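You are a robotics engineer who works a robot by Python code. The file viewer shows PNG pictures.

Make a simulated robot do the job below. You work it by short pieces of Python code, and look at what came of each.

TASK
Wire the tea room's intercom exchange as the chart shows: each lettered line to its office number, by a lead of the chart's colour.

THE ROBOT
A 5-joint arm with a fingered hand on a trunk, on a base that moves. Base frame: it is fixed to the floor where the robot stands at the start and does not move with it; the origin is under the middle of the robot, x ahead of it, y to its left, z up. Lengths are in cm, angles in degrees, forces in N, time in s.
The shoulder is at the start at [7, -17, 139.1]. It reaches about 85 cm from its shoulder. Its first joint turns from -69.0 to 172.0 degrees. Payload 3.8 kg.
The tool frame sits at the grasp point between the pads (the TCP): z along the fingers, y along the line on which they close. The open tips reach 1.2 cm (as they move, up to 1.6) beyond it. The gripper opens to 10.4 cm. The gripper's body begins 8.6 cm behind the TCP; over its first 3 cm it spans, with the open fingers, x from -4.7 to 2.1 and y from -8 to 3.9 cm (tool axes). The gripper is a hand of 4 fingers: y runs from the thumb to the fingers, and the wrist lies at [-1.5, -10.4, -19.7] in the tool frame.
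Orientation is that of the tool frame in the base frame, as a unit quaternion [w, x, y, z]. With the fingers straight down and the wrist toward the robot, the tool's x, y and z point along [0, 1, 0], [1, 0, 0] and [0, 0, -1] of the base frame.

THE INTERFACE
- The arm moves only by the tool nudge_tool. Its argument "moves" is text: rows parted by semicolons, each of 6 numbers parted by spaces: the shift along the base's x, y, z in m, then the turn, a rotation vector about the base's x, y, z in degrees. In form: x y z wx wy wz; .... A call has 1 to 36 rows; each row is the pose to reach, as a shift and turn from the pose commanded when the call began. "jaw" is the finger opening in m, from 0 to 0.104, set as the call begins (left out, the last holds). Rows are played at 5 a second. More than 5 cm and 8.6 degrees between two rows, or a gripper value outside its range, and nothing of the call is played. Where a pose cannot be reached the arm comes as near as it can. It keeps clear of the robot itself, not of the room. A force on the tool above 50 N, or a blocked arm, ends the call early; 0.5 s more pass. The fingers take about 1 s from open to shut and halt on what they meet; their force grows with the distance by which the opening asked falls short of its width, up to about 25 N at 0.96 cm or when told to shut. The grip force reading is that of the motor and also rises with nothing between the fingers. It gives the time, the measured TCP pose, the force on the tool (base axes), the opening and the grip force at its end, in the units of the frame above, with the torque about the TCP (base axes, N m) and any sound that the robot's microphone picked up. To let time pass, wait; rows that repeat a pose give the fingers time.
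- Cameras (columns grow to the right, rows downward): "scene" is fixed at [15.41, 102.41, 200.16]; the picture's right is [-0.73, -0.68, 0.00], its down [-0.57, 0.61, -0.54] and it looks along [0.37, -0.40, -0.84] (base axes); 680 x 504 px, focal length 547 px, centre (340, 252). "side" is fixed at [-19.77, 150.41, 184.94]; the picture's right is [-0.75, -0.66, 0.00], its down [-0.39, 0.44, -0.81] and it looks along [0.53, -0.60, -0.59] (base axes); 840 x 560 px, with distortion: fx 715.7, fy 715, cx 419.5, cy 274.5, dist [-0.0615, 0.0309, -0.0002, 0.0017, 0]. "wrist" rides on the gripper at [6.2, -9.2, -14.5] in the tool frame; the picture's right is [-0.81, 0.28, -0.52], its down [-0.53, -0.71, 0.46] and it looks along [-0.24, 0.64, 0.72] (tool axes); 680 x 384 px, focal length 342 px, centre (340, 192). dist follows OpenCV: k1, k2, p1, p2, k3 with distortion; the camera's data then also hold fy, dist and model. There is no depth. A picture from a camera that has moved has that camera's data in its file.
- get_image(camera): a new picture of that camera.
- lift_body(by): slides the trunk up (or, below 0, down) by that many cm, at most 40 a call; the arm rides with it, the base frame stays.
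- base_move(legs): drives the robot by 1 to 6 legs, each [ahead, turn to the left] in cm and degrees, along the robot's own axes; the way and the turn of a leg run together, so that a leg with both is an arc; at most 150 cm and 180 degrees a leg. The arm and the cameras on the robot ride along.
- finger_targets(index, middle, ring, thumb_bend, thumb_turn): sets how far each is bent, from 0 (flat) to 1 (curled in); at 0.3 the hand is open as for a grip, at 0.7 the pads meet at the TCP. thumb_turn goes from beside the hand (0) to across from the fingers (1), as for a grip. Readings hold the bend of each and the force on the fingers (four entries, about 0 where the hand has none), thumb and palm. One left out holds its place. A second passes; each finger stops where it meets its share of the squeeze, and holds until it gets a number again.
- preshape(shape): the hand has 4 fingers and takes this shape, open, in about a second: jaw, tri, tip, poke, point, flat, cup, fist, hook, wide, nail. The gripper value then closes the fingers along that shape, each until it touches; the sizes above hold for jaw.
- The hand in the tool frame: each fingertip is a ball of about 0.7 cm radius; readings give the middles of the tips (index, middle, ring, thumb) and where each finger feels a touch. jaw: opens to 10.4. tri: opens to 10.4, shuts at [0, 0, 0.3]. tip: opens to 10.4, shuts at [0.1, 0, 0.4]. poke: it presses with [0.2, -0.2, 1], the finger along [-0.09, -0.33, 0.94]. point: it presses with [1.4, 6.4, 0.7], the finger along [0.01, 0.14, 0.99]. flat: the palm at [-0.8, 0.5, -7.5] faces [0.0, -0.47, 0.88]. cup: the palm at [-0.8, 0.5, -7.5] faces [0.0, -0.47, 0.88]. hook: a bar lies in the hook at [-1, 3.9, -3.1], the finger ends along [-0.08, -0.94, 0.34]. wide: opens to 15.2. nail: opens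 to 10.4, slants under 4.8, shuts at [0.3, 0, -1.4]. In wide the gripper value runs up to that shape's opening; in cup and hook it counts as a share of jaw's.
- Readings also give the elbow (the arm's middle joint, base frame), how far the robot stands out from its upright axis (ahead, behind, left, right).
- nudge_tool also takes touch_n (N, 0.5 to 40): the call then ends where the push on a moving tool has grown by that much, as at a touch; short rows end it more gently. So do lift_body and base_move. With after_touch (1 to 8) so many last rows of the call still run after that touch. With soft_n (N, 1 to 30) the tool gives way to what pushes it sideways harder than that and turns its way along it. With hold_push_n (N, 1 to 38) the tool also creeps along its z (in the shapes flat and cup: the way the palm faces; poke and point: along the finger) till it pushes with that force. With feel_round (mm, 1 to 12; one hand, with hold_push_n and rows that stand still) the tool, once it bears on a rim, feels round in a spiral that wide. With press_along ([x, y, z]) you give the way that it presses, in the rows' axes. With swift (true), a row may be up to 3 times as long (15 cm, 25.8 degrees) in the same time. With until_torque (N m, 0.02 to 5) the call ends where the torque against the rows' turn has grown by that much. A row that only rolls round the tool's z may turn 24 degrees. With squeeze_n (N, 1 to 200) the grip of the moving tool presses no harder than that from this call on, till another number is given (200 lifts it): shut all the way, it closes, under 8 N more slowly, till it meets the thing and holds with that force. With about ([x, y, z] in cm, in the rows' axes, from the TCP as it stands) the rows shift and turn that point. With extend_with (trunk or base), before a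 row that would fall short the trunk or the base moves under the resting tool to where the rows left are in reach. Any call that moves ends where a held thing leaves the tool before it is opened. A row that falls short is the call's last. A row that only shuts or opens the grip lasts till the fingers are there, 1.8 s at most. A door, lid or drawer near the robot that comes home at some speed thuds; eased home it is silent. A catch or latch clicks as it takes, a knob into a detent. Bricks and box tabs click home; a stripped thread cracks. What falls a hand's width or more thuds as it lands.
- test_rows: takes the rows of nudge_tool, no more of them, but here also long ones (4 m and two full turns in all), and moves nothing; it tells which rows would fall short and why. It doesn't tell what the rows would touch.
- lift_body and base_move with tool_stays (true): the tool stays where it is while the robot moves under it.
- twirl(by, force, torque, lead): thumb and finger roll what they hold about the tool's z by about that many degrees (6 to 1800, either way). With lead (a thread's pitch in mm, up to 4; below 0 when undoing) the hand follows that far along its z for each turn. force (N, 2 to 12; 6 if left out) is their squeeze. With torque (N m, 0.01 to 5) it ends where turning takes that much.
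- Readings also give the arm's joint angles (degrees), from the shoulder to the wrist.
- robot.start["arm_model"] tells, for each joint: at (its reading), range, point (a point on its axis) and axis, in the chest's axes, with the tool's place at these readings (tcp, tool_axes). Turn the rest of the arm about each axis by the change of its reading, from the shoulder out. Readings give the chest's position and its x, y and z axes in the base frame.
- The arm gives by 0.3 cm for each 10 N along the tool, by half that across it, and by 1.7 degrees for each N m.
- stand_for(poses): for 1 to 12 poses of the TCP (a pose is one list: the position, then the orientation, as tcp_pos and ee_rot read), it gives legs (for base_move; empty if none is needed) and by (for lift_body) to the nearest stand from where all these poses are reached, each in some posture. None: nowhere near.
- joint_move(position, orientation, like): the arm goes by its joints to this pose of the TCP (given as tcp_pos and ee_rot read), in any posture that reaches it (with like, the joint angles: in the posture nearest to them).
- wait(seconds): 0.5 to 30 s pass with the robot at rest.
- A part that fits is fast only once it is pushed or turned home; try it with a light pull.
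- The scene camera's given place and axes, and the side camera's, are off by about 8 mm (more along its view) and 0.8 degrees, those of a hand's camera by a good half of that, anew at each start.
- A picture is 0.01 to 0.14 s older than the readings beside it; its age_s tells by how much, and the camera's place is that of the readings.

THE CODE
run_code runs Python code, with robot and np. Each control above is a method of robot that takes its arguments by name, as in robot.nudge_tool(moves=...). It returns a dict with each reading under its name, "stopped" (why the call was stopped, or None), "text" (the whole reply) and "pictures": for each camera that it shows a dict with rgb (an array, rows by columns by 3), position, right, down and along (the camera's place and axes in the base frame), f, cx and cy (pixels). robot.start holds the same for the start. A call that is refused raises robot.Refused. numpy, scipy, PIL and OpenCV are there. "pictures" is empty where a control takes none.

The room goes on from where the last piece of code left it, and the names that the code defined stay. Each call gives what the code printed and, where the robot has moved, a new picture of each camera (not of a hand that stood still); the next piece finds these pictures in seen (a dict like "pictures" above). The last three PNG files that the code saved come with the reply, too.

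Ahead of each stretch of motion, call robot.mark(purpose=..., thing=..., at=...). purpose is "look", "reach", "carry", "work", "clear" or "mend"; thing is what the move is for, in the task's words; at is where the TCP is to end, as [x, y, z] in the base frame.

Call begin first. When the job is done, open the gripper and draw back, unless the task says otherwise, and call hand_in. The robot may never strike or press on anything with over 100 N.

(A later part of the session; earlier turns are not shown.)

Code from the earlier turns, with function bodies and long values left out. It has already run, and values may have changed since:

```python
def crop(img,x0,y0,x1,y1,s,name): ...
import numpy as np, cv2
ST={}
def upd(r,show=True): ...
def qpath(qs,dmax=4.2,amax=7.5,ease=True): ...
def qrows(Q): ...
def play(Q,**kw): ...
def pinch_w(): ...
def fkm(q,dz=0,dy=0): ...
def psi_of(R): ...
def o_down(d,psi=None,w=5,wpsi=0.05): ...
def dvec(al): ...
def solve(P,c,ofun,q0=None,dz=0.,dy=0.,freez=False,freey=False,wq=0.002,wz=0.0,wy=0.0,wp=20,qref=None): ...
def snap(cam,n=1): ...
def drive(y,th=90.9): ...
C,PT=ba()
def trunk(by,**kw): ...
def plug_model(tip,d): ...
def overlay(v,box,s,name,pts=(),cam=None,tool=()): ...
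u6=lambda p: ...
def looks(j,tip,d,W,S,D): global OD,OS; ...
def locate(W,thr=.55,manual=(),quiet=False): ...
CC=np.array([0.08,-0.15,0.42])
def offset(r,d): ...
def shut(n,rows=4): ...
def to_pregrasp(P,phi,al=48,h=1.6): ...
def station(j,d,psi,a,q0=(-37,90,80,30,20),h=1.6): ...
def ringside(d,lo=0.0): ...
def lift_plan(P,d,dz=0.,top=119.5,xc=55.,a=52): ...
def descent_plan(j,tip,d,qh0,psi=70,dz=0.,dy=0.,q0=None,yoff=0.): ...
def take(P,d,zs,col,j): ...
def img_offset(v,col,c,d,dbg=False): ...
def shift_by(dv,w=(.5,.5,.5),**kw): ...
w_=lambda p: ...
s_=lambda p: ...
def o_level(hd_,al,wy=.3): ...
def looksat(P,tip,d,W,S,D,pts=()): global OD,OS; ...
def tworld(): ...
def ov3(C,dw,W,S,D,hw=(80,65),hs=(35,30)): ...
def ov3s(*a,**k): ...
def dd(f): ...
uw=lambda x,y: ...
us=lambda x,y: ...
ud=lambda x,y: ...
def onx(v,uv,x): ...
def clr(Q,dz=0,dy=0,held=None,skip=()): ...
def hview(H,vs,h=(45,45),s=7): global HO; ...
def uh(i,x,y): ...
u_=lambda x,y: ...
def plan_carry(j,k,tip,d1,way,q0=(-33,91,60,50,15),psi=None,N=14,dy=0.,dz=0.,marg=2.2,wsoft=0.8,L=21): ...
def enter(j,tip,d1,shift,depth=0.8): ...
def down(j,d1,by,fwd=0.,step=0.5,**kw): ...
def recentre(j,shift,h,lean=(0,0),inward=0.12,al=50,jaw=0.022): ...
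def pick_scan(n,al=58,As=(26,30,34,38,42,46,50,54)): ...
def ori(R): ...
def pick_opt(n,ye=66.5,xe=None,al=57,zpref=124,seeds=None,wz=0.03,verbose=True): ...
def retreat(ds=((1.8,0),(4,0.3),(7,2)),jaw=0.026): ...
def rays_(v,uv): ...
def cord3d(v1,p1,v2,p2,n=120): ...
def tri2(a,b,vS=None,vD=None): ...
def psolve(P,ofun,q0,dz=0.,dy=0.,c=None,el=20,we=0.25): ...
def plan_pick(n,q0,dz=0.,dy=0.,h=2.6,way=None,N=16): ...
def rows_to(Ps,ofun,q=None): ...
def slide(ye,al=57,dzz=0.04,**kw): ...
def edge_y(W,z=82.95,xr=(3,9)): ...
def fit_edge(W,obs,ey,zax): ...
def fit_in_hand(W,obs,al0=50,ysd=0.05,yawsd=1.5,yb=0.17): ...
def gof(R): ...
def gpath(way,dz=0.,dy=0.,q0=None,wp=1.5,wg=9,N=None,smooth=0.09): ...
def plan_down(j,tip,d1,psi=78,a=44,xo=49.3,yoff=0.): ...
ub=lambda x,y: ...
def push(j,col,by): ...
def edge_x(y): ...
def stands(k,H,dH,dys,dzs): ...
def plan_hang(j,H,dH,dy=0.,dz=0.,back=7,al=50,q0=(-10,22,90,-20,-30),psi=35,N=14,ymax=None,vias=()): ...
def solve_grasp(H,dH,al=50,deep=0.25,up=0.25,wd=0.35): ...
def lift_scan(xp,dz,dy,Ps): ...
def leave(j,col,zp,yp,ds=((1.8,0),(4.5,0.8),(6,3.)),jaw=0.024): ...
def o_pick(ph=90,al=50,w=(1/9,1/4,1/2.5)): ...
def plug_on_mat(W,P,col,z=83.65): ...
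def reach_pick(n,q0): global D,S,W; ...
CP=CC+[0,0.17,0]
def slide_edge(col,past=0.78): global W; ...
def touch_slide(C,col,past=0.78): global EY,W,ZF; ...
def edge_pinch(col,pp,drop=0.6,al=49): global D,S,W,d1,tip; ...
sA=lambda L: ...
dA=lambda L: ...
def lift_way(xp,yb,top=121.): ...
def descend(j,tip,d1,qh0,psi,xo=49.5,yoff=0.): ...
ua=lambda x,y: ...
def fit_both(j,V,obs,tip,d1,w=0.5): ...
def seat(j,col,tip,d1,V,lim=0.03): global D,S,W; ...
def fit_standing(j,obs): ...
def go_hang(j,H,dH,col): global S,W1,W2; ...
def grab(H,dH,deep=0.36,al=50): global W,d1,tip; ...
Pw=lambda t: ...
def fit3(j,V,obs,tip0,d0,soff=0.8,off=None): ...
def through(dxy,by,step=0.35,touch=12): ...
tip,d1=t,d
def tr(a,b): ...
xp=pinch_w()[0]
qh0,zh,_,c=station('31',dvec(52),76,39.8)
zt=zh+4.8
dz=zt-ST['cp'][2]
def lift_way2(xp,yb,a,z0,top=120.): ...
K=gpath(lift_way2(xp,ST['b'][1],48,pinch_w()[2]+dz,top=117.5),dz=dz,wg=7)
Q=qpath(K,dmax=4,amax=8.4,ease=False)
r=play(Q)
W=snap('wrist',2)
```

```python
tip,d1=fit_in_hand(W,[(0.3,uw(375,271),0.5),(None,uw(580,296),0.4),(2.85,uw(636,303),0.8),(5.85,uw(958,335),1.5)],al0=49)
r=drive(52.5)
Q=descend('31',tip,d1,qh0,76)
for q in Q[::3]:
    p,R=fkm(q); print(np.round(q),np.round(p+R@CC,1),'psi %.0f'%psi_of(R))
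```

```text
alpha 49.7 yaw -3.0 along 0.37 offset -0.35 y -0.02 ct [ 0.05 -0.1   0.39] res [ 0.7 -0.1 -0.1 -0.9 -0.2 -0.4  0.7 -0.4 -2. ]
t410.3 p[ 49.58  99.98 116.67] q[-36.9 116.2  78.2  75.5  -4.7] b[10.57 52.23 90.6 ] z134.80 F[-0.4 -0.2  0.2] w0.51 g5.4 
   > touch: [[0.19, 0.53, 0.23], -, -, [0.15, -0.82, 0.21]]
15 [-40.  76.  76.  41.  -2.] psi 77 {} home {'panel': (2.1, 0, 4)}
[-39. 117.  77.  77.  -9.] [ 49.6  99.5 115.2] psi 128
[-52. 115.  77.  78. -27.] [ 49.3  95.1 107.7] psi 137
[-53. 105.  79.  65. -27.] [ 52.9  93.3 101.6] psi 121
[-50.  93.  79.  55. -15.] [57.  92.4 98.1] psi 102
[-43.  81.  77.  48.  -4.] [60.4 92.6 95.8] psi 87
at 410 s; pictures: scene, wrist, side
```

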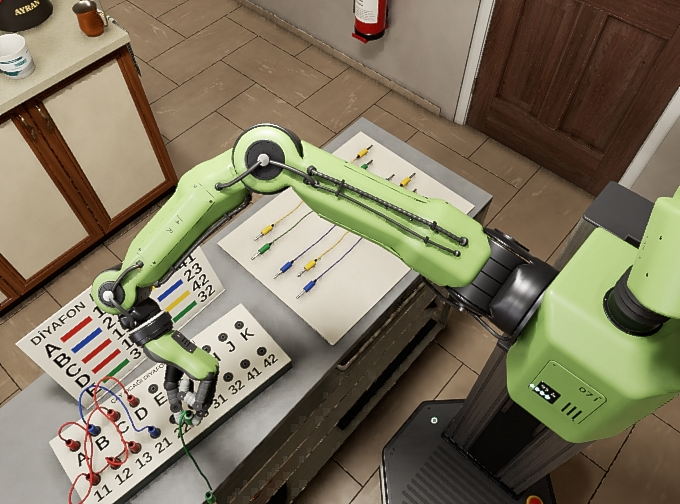

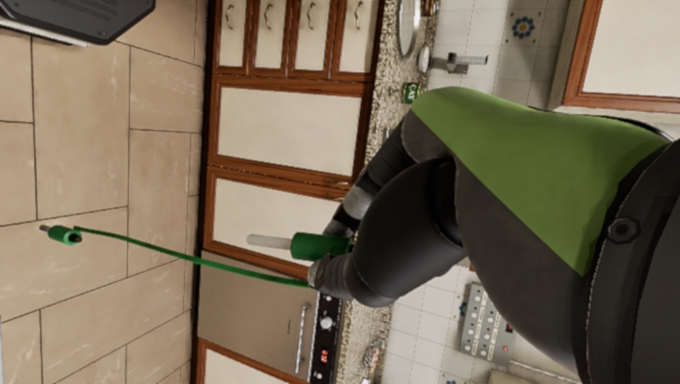

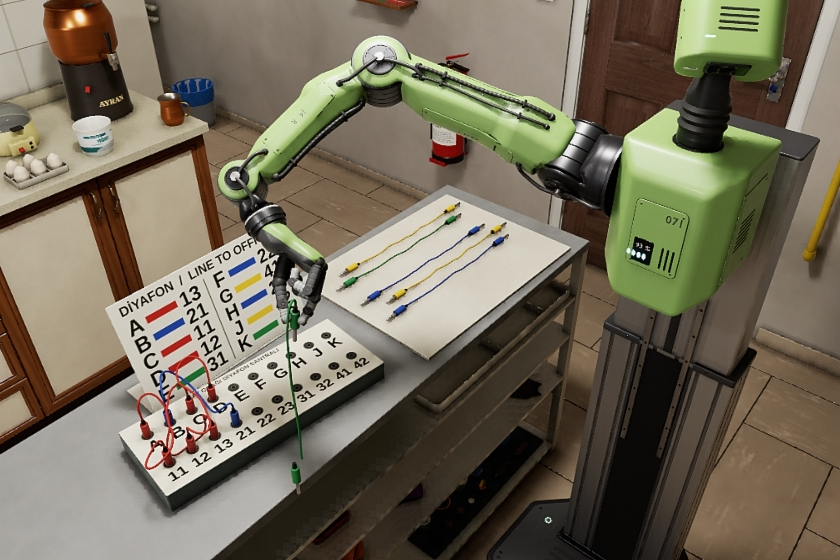

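```python
r=play(Q); print(offset(r,d1))
W=snap('wrist',4);S=snap('side',6);D=snap('scene',4)
V=locate(W)
looks('31',tip,d1,V,S,D)
```

```text
t416.4 p[63.   92.61 94.03] q[-39.4  75.6  75.5  40.8  -1.7] b[10.57 52.22 90.6 ] z134.76 F[ 0.3 -1.1 -0.3] w0.50 g5.7 
   > touch: [[0.21, 0.47, 0.37], -, -, [0.11, -0.9, 0.14]]
   > joints allow a turn about the tool's z of: [0.0, 0.0]
-0.4256179794707798
22 0.62 [ 0.03 -0.08]; 23 0.65 [ 0.09 -0.05]; 31 0.78 [ 0.07 -0.05]; 32 0.76 [ 0.06 -0.04]; 41 0.77 [ 0.05 -0.02]; 
shift [-0.05  0.    0.03  0.03  0.    0.02] res [-0.1  0.6  0.1 -0.7  0.2 -0.2  0.1  0.1 -0.1  0.1]
at 417 s; pictures: scene, wrist, side, a.png
```

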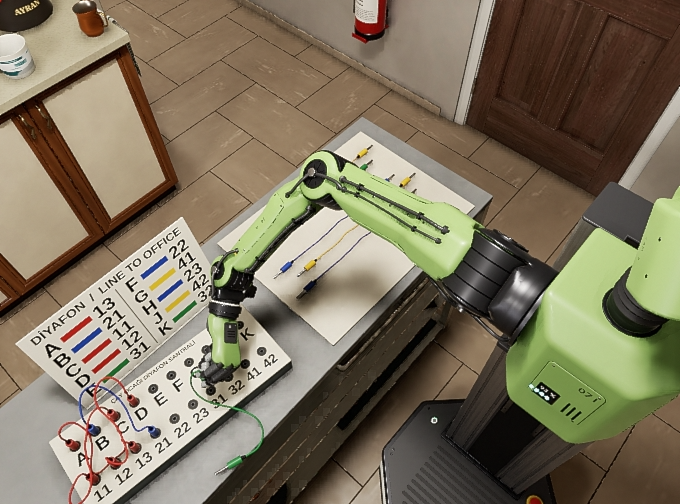

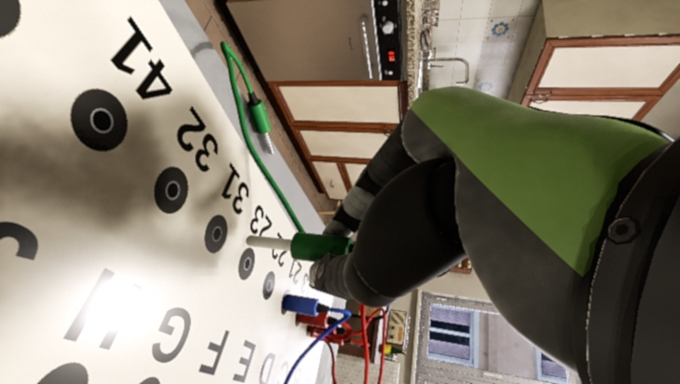

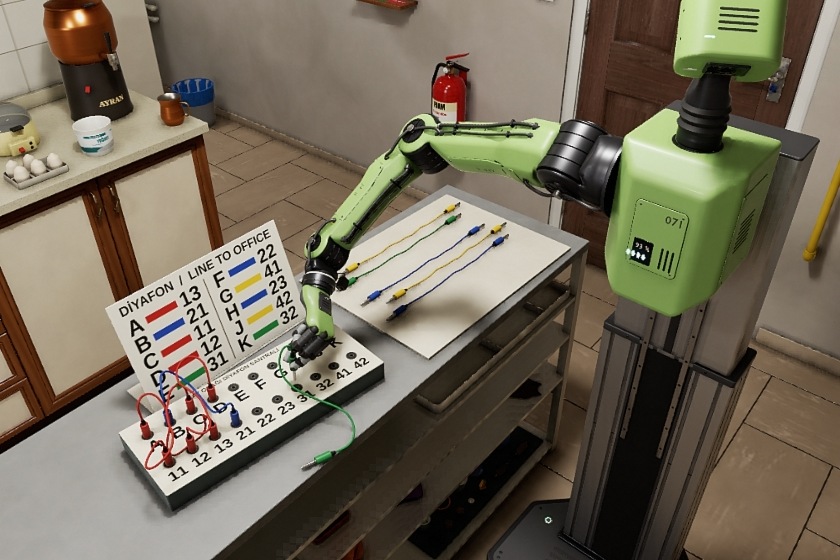

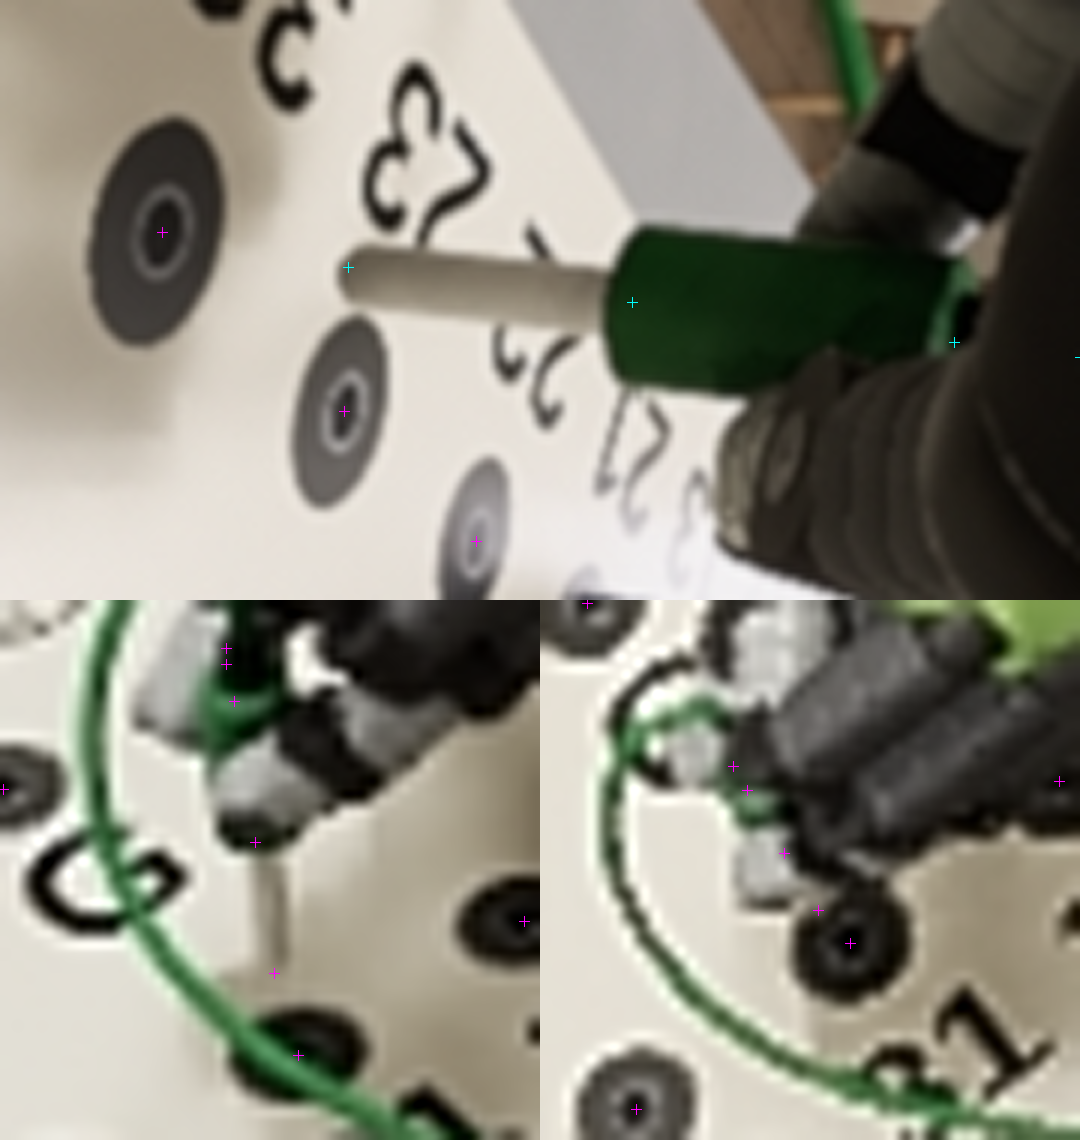

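```python
obs=[(V,0.3,uw(368,274),0.5),(V,None,uw(580,298),0.4),(V,2.85,uw(632,304),0.8),(V,5.85,uw(958,335),1.5),(S,0.3,us(274,958),0.8),(S,None,us(268,880),0.5),(S,5.85,us(243,692),0.5)]
t3,d3=fit3('31',V,obs,tip,d1)
t2,d2=fit_both('31',V,obs,tip,d1)
crop(S['rgb'],270,390,390,490,9,'a.png'); crop(D['rgb'],180,390,300,490,9,'b.png')
```

```text
alpha 50.5 yaw -4.4 pinch s=4.67 perp 0.48 side off [0.12 0.13] res [ 0.3  0.4  0.  -0.5 -0.1 -0.   0.5  0.5 -1.1  0.1 -0.5  0.6  1.2  2.4  1.6  0.2  0.2]
world d [ 0.02 -0.02 -1.  ] tip rel jack [ 0.19 -0.06  1.98]
tip [ 3.93 -0.52  3.03] d [ 0.76 -0.08  0.64] alpha 50.1 yaw -4.5 len 4.32 off [ 0.07 -0.05 -0.09] res [ 0.5  0.4 -0.5 -0.6 -0.4 -0.2  0.1  0.2 -1.  -0.3 -0.6  0.7 -0.8  0.5  0.1  0.  -0.1]
alpha 50.2 yaw -3.8 along 0.40 offset -0.36 y -0.02 ct [ 0.05 -0.1   0.39] res [ 0.9 -0.2 -0.1 -0.9 -0.1 -0.7  0.7 -0.5 -2.5]
[ 0.02 -0.01 -1.  ] [ 0.18 -0.01  1.96]
[ 0.01 -0.01 -1.  ] [0.12 0.12 1.9 ]
at 417 s; pictures: a.png, b.png
```

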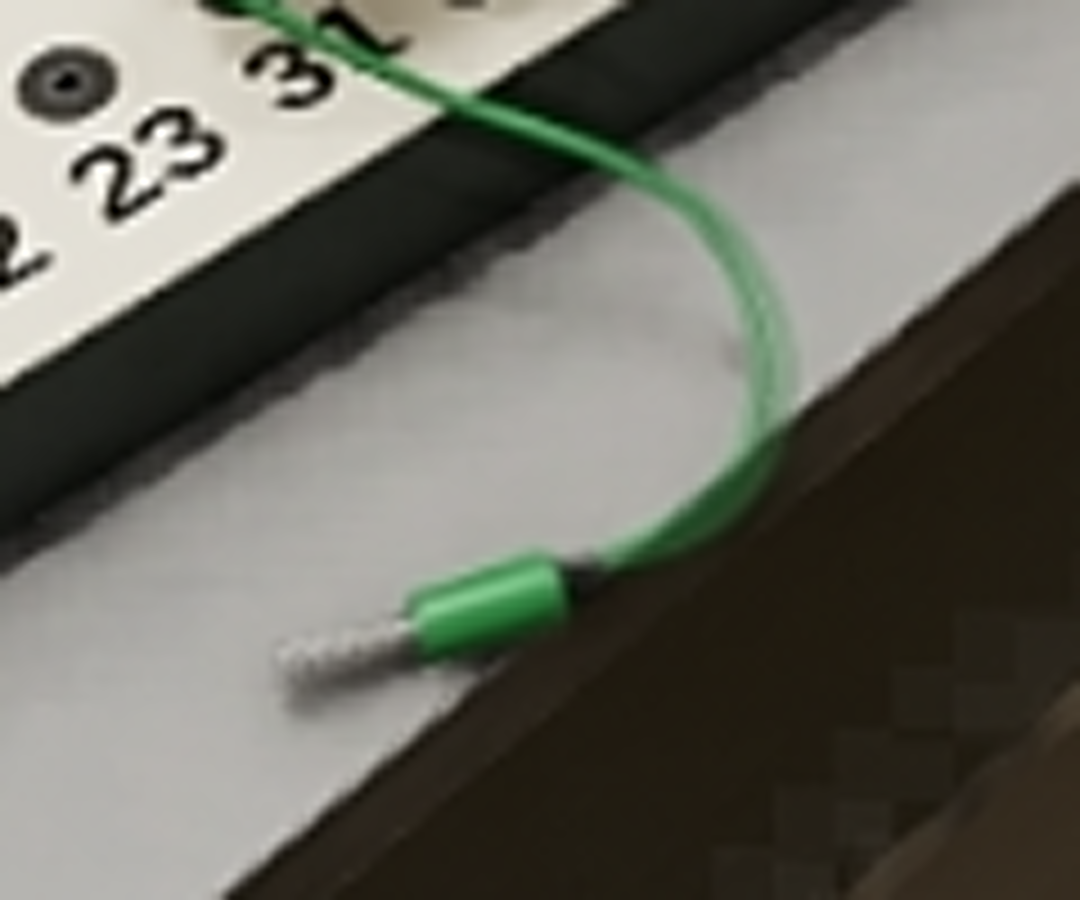

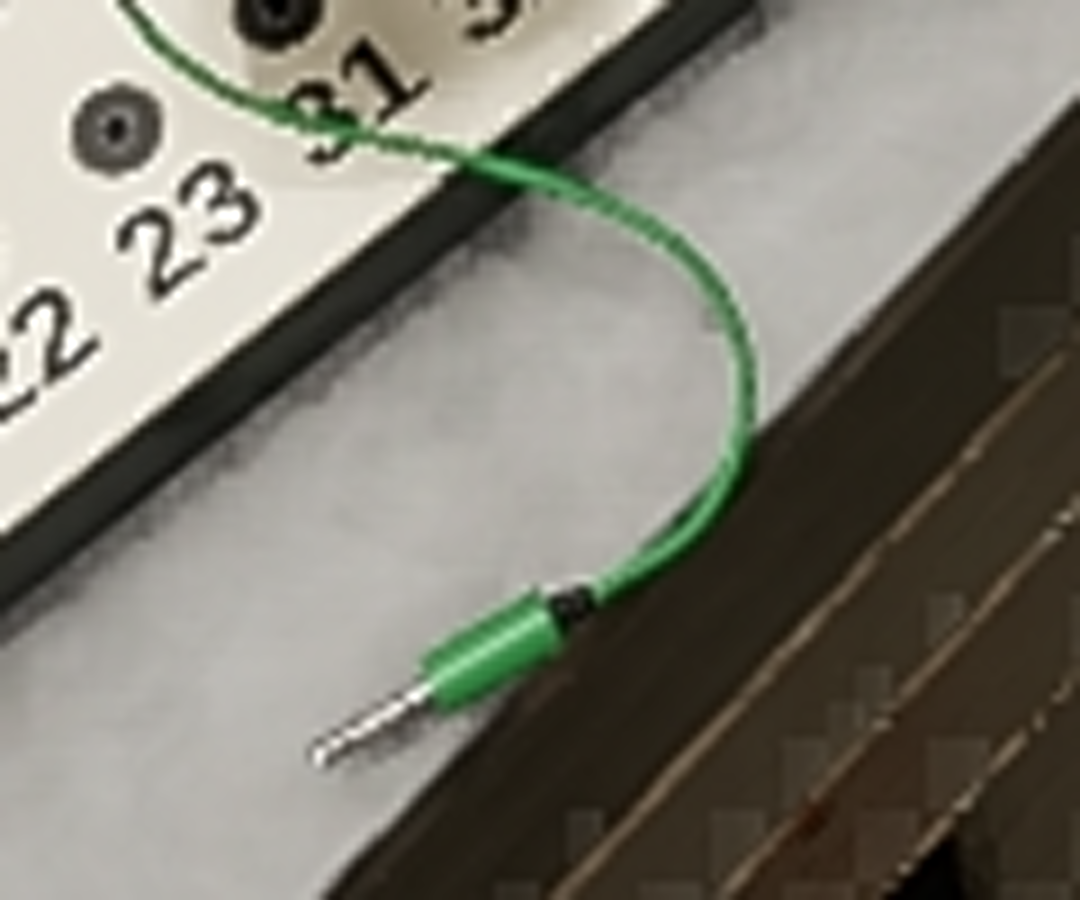

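```python
tip=(t2+t3)/2; d1=(d2+d3)/np.linalg.norm(d2+d3)
robot.mark(purpose='work',thing='green plug into jack 31',at=[63.0,92.5,89.3])
depth,r=enter('31',tip,d1,V['shift'],depth=0.75)
print(clr([ST['q']],-(2.85-depth)))
W=snap('wrist',4);S=snap('side',6);D=snap('scene',4)
V2=locate(W)
looks('31',tip,d1,V2,S,D)
```

```text
enter [-36.6  68.8  77.4  32.4  -2.4] 0.003 psi 69
t418.7 p[62.95 92.31 91.34] q[-36.7  68.7  77.4  32.3  -2.4] b[10.57 52.22 90.6 ] z134.76 F[0.9 1.1 0.3] w0.40 g5.0 
   > touch: [[0.22, 0.51, 0.32], -, -, [0.13, -0.9, 0.26]]
   > joints allow a turn about the tool's z of: [0.0, 0.0]
tip rel. jack [-0.07 -0.21 -0.77] offset -0.40
{'panel': (2.0, 0, 4)}
32 0.66 [-0.07 -0.28]; 41 0.72 [-0.03 -0.19]; 
shift [ 0.11  0.05  0.13 -0.03 -0.01 -0.09] res [ 0.1  0.6  0.  -0.4]
at 419 s; pictures: scene, wrist, side, a.png
```

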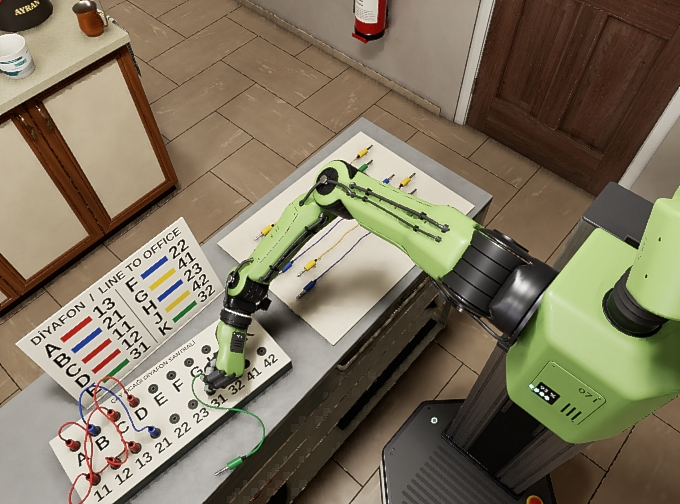

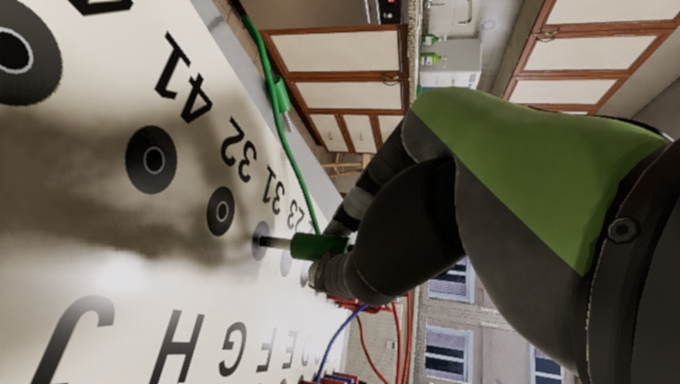

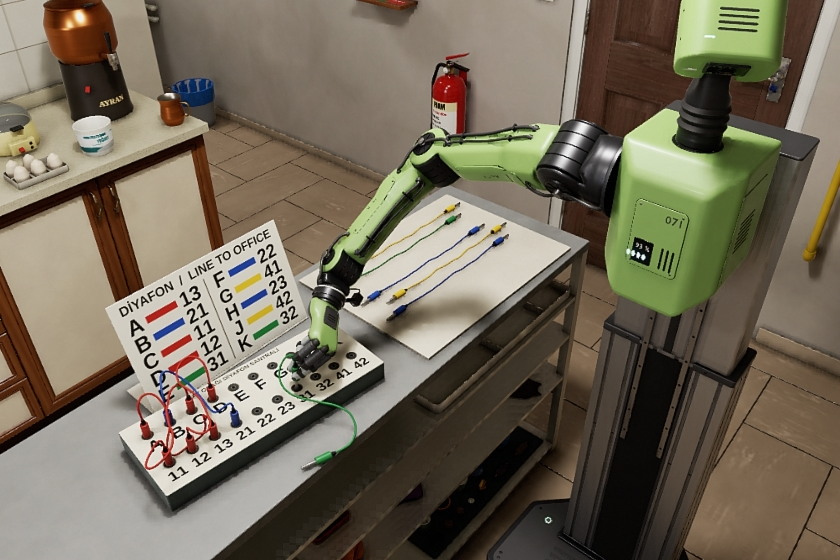

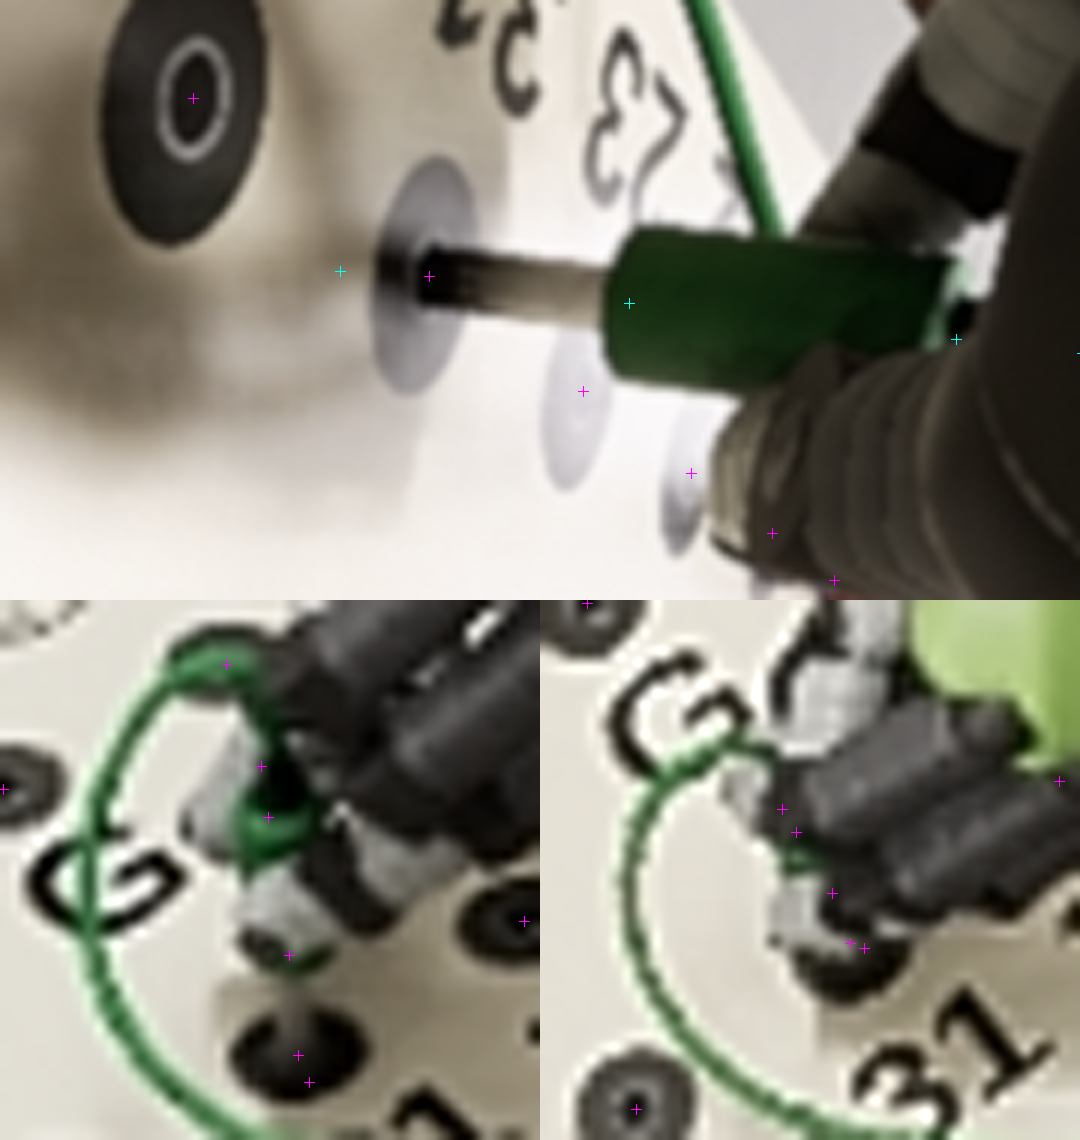

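```python
obs=[(V2,None,uw(450,278),0.4),(V2,None,uw(580,296),0.4),(V2,2.85,uw(630,303),0.8),(S,5.85,us(281,808),0.5)]
T,dw=fit_standing('31',obs)
print(T-PT['31'],dw)
```

```text
depth 0.78 lean deg [ 1.66 -4.47] [ 0.3 -0.2 -0.1 -0.3 -0.4 -0.4 -0.2  0. ]
[-0.01  0.   -0.78] [-0.03  0.08 -1.  ]
at 419 s; pictures: none, as the robot has not moved
```

```python
def through(dxy,by,step=0.35,touch=12,first=True):
    p0,R0=fkm(ST['q']); P=p0+R0@CC; ps=psi_of(R0); g=R0.T@np.array([0,0,-1.])
    n=int(np.ceil(by/step)); q=ST['q']; qs=[]
    ws=([(1,0.05)] if first else [])+[(1 if first else min(1,2.0*i/n),by*i/n) for i in range(1,n+1)]
    for f,b in ws:
        q,_,_,c=solve(P+[dxy[0]*f,dxy[1]*f,-b],CC,o_down(g,ps,2,0.01),q0=q); qs.append(q)
        assert c<0.5
    return play(qs,touch_n=touch)
p_before=ST['p'].copy()
r=through((-0.07,0.26),0.75,touch=7); print(r['stopped'],offset(r,d1),ST['p']-p_before)
if not r['stopped']:
    r=shut(17,3); print('offset',offset(r,d1))
W=snap('wrist',4);S=snap('side',6);D=snap('scene',4)
V2=locate(W)
looks('31',tip,d1,V2,S,D)
```

```text
t420.0 p[62.87 92.81 90.67] q[-35.4  66.8  78.8  28.   -2.4] b[10.57 52.22 90.6 ] z134.76 F[-0.1 -0.9  3. ] w0.34 g5.3 
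   > touch: [[0.07, 0.42, 0.25], -, -, [0.02, -0.94, 0.33]]
   > joints allow a turn about the tool's z of: [0.0, 0.0]
None -0.28482076551240953 [-0.08  0.5  -0.67]
t420.8 p[62.88 92.73 90.67] q[-35.4  66.8  78.8  28.   -2.4] b[10.57 52.23 90.6 ] z134.76 F[3.6 2.9 0.6] w0.46 g17.4 
   > mean force: [1.29, 1.11, 2.68]
   > touch: [[0.27, 0.43, 0.1], -, -, [0.17, -0.79, 0.03]]
   > joints allow a turn about the tool's z of: [0.0, 0.0]
offset -0.7991366493073961
32 0.64 [-0.11 -0.2 ]; 41 0.69 [-0.08 -0.14]; 
shift [ 0.13  0.04  0.09 -0.03 -0.01 -0.08] res [ 0.1  0.5  0.  -0.3]
at 421 s; pictures: scene, wrist, side, a.png
```

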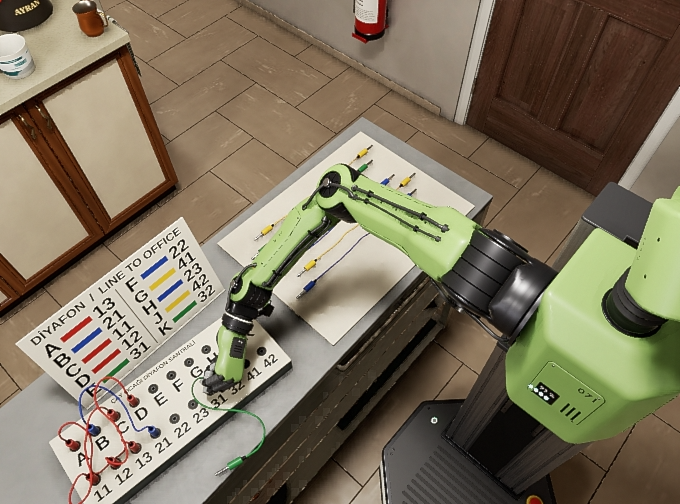

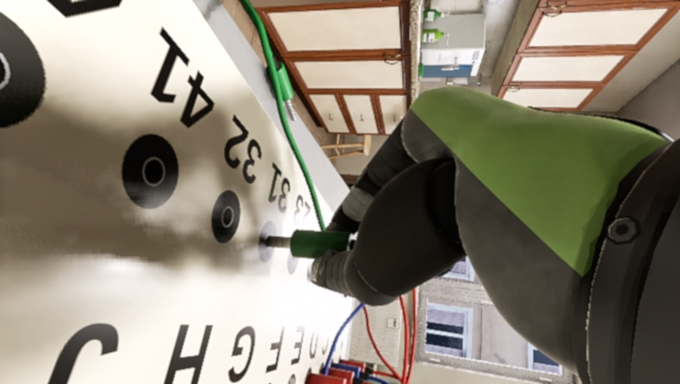

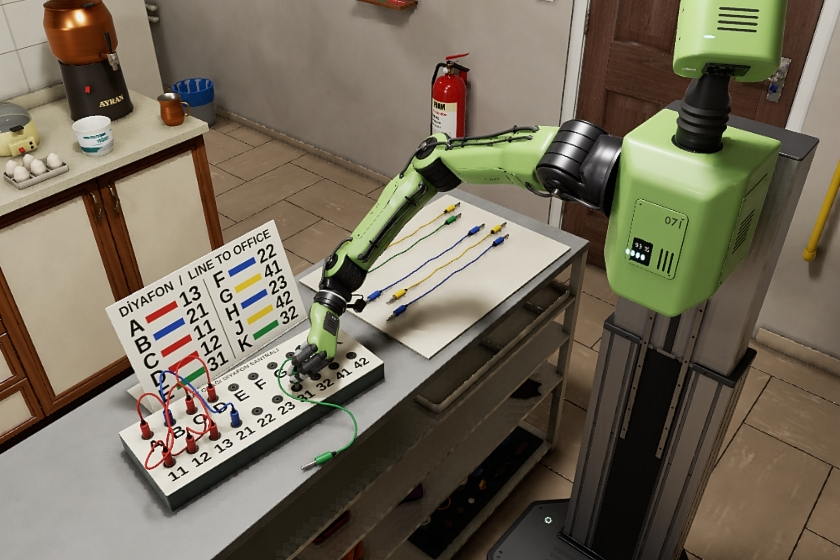

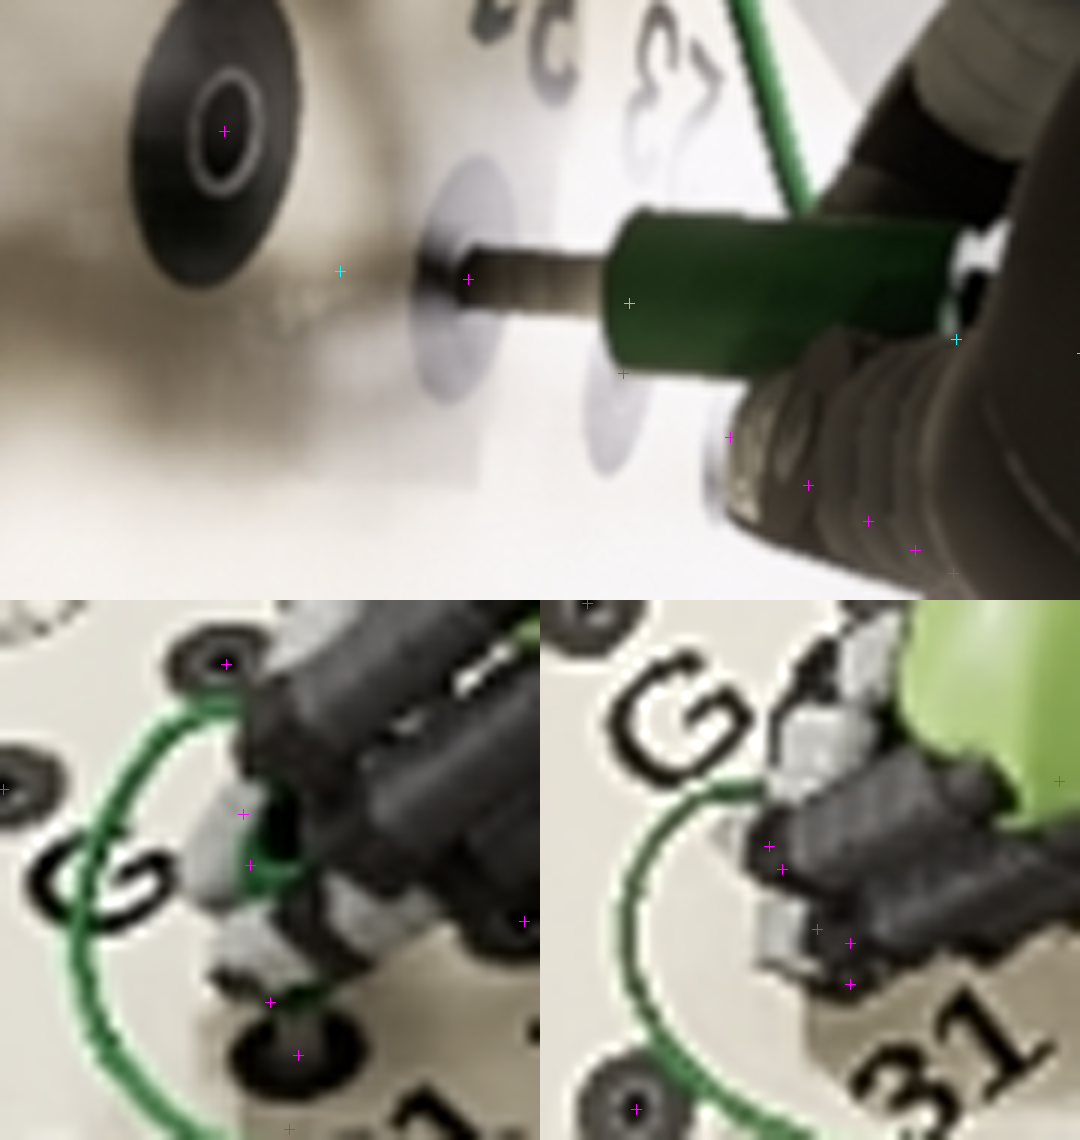

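```python
ok=push('31','green',2.25); print(ok)
W=snap('wrist',2);S=snap('side',4);D=snap('scene',4)
looks('31',tip,d1,W,S,D)
```

```text
t422.8 p[62.9  93.21 88.89] q[-35.   67.3  78.6  28.4  -2.1] b[10.57 52.23 90.6 ] z132.45 F[ 7.1  8.9 19.8] w0.56 g17.3 
   > touch: [[0.38, 0.34, -0.08], -, -, [-0.58, -0.67, -0.86]]
NO SNAP
False
at 423 s; pictures: scene, wrist, side, a.png
```

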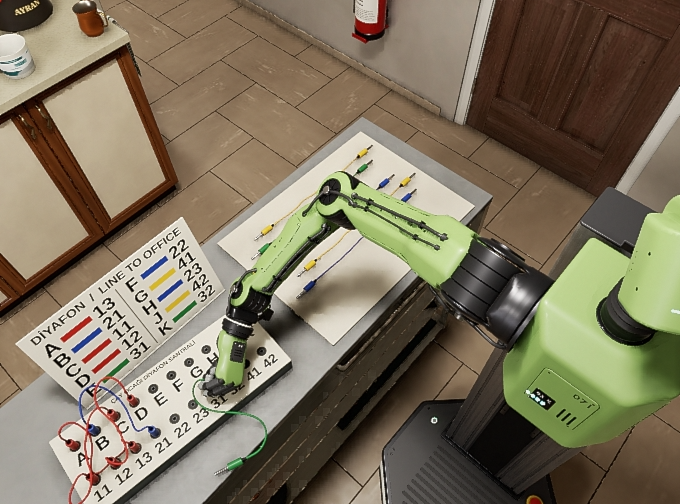

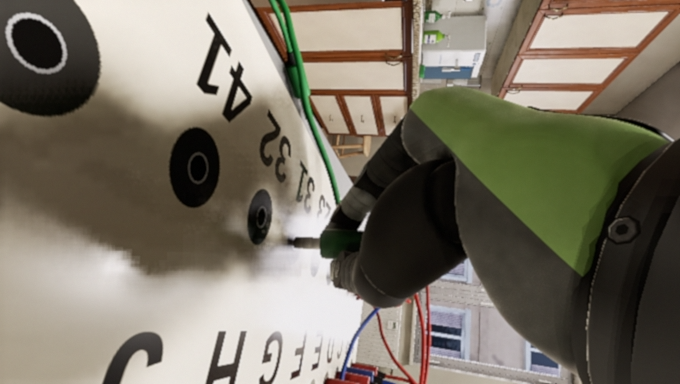

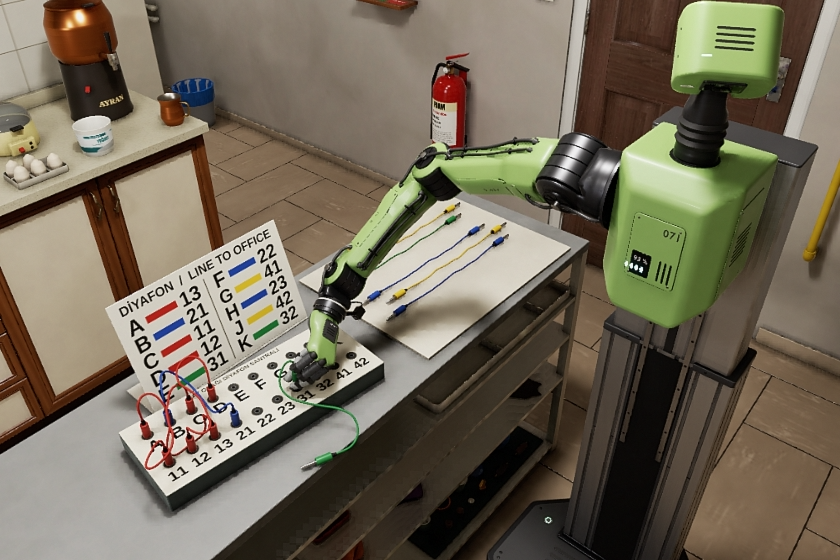

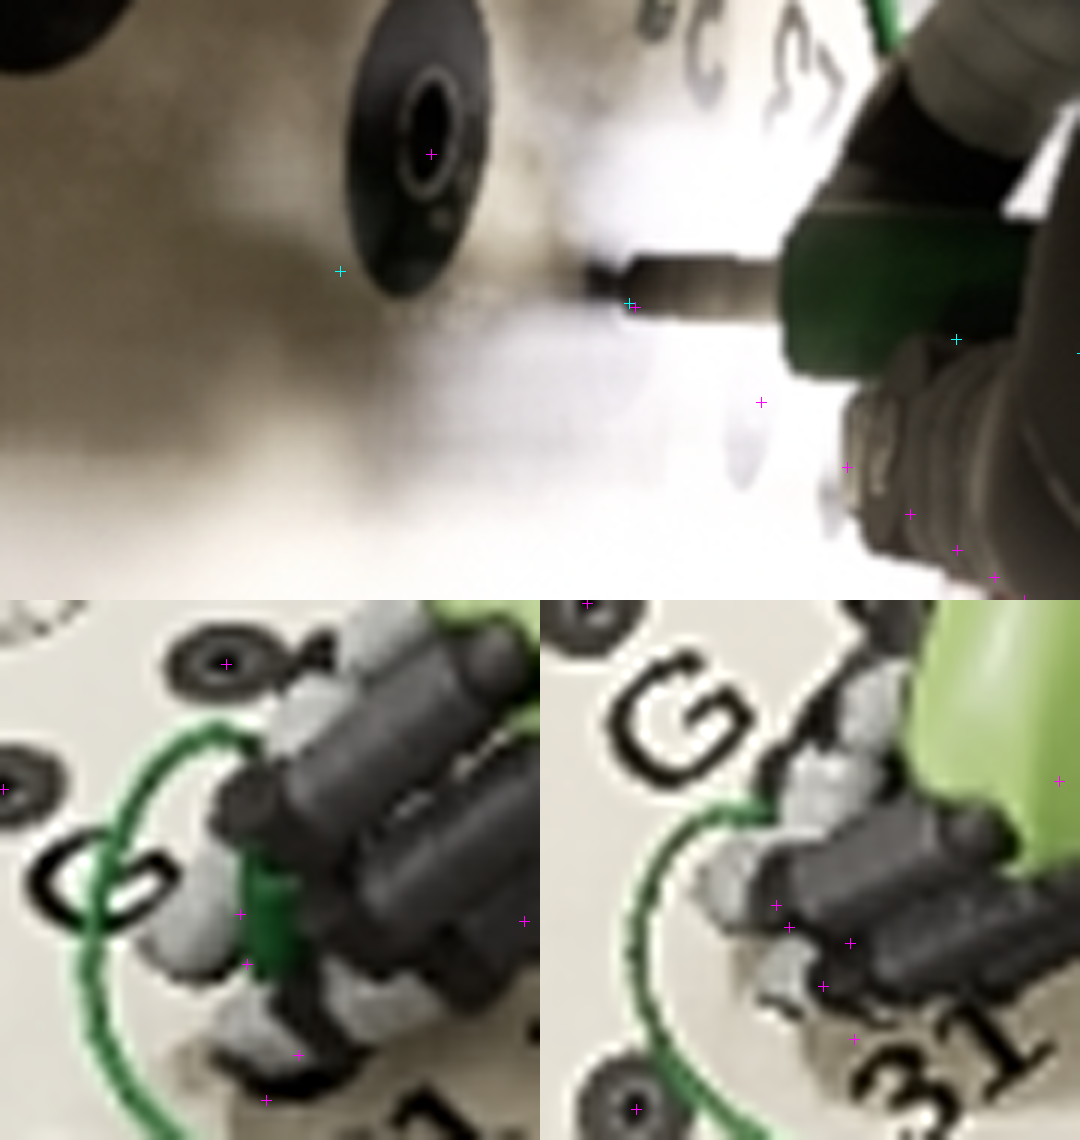

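```python
dd(recentre); dd(play); dd(qrows); dd(upd)
print(ST['tips'])
```

```text
dvec + NULL al call =d psi_of + NULL ST 'R' binary_su call =ps np array + NULL|self np cos + NULL|self np radians + NULL|self ps call call np sin + NULL|self np radians + NULL|self ps call call 0 build_lis call =hz 
 solve + NULL PT j binary_su shift None 3 binary_sl - lean 0 binary_su lean 1 binary_su h build_lis + inward, hz * + CC o_down + NULL d, ps 2 0.01 call call unpack_se =q pop_top =_, c 
 print + NULL np round + NULL|self q 1 call round + NULL c 3 call psi_of + NULL fkm + NULL q call 1 binary_su call call pop_top 
 play + NULL ST 'q' binary_su copy + NULL|self call build_lis list + NULL qpath + NULL ST 'q' binary_su q build_lis 1 5 ('dmax', 'amax') call_kw call + jaw ('jaw',) call_kw return_va

 list + NULL Q call =Q 
 Q to_bool to L3 
 Q None 36 binary_sl Q 36 None binary_sl =Q, part 
 upd + NULL robot nudge_tool () 'moves' qrows + NULL part call build_map kw dict_merg call_func call =r 
 r 'stopped' binary_su to_bool to L2 
 r return_va 
 Q to_bool to L3 to L1 
 r return_va

 fkw + NULL ST 'q' binary_su call unpack_se =p0, R0 rowstr + NULL p0, R0 Q get_iter q swap build_lis swap get_iter to L3 =q fkw + NULL q call list_appe to L2 end_for pop_top swap =q call return_va swap pop_top 
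 swap =q reraise

 ST update + NULL|self r items + NULL|self call get_iter k v swap build_map swap get_iter to L5 unpack_se =k, v k ('pictures',) contains_ to L4 to L2 k, v map_add to L2 end_for pop_top swap =v =k call pop_top 
 np array + NULL|self r 'tcp_pos' binary_su float call ST 'p' store_sub q2R + NULL r 'ee_rot' binary_su call ST 'R' store_sub np array + NULL|self r 'joint angles' binary_su float call JI binary_su ST 'q' store_sub 
 np array + NULL|self r 'chest position' binary_su float call ST 'cp' store_sub Rot from_matrix + NULL|self np array + NULL|self r 'chest axes' binary_su float call T call as_matrix + NULL|self call ST 'cR' store_sub 
 np array + NULL|self r 'robot x, y, heading' binary_su float call ST 'b' store_sub np array + NULL|self r 'contact_force' binary_su float call ST 'F' store_sub np array + NULL|self r 'fingertips' binary_su float call ST 'tips' store_sub 
 LOG append + NULL|self r items + NULL|self call get_iter k v swap build_map swap get_iter to L11 unpack_se =k, v k 'pictures' bool(!=) to L10 to L8 k, v map_add to L8 end_for pop_top swap =v =k call pop_top 
 show to_bool to L18 
 print + NULL 't%.1f p%s q%s b%s z%.2f F%s w%.2f g%.1f' r 'time' binary_su ST 'p' binary_su ST 'q' binary_su ST 'b' binary_su ST 'cp' binary_su 2 binary_su ST 'F' binary_su r 'gripper_width' binary_su r 'grip_force' binary_su build_tup % r 'stopped' binary_su to_bool to L13 'STOP: ' str + NULL r 'stopped' binary_su call + to L14 '' call pop_top 
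 ('time', 'tcp_pos', 'ee_rot', 'contact_force', 'moment', 'gripper_width', 'grip_force', 'shape', 'bend', 'finger forces', 'fingertips', 'joint angles', 'elbow', 'trunk travel', 'robot x', 'stands out', 'chest') =known 
 r 'text' binary_su split + NULL|self '\n' call get_iter to L17 =l 
 l startswith + NULL|self known call to_bool to L16 to L15 print + NULL '   >' l call pop_top to L15 
 end_for pop_top 
 r return_va swap pop_top 
 swap =v =k reraise swap pop_top 
 swap =v =k reraise
[[ 0.19  0.54  0.28]
 [-0.81 -0.32 -5.86]
 [-2.47 -0.43 -6.54]
 [-0.87 -0.69  0.04]]
at 423 s; pictures: none, as the robot has not moved
```

```python
robot.mark(purpose='mend',thing='green plug in jack 31, regrip',at=[62.9,92.4,90.5])
ST['q']=np.array([-35.4,66.8,78.8,28.,-2.4])
r=recentre('31',np.array([0.12,0.04,0.1]),3.25,inward=0.1)
W=snap('wrist',4);S=snap('side',6);D=snap('scene',4)
V2=locate(W)
looks('31',CP+4.6*dvec(50),dvec(50),V2,S,D)
print(pinch_w()+V2['shift'][:3]-PT['31'])
```

```text
[-40.8  74.4  78.   35.6  -4.4] 0.003 73.0024857692383
t426.0 p[62.57 91.65 90.13] q[-40.9  74.5  78.2  35.3  -4.5] b[10.57 52.22 90.6 ] z132.55 F[-0.7  0.   0. ] w2.28 g0.1 
   > joints allow a turn about the tool's z of: [0.0, 0.0]
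32 0.62 [ 0.16 -0.33]; 41 0.68 [ 0.17 -0.25]; 42 0.61 [ 0.16 -0.19]; 
shift [-0.1   0.13  0.12  0.03  0.    0.03] res [ 0.2  0.1  0.1 -0.3 -0.1  0.1]
[-0.37 -0.32  2.88]
at 426 s; pictures: scene, wrist, side, a.png
```

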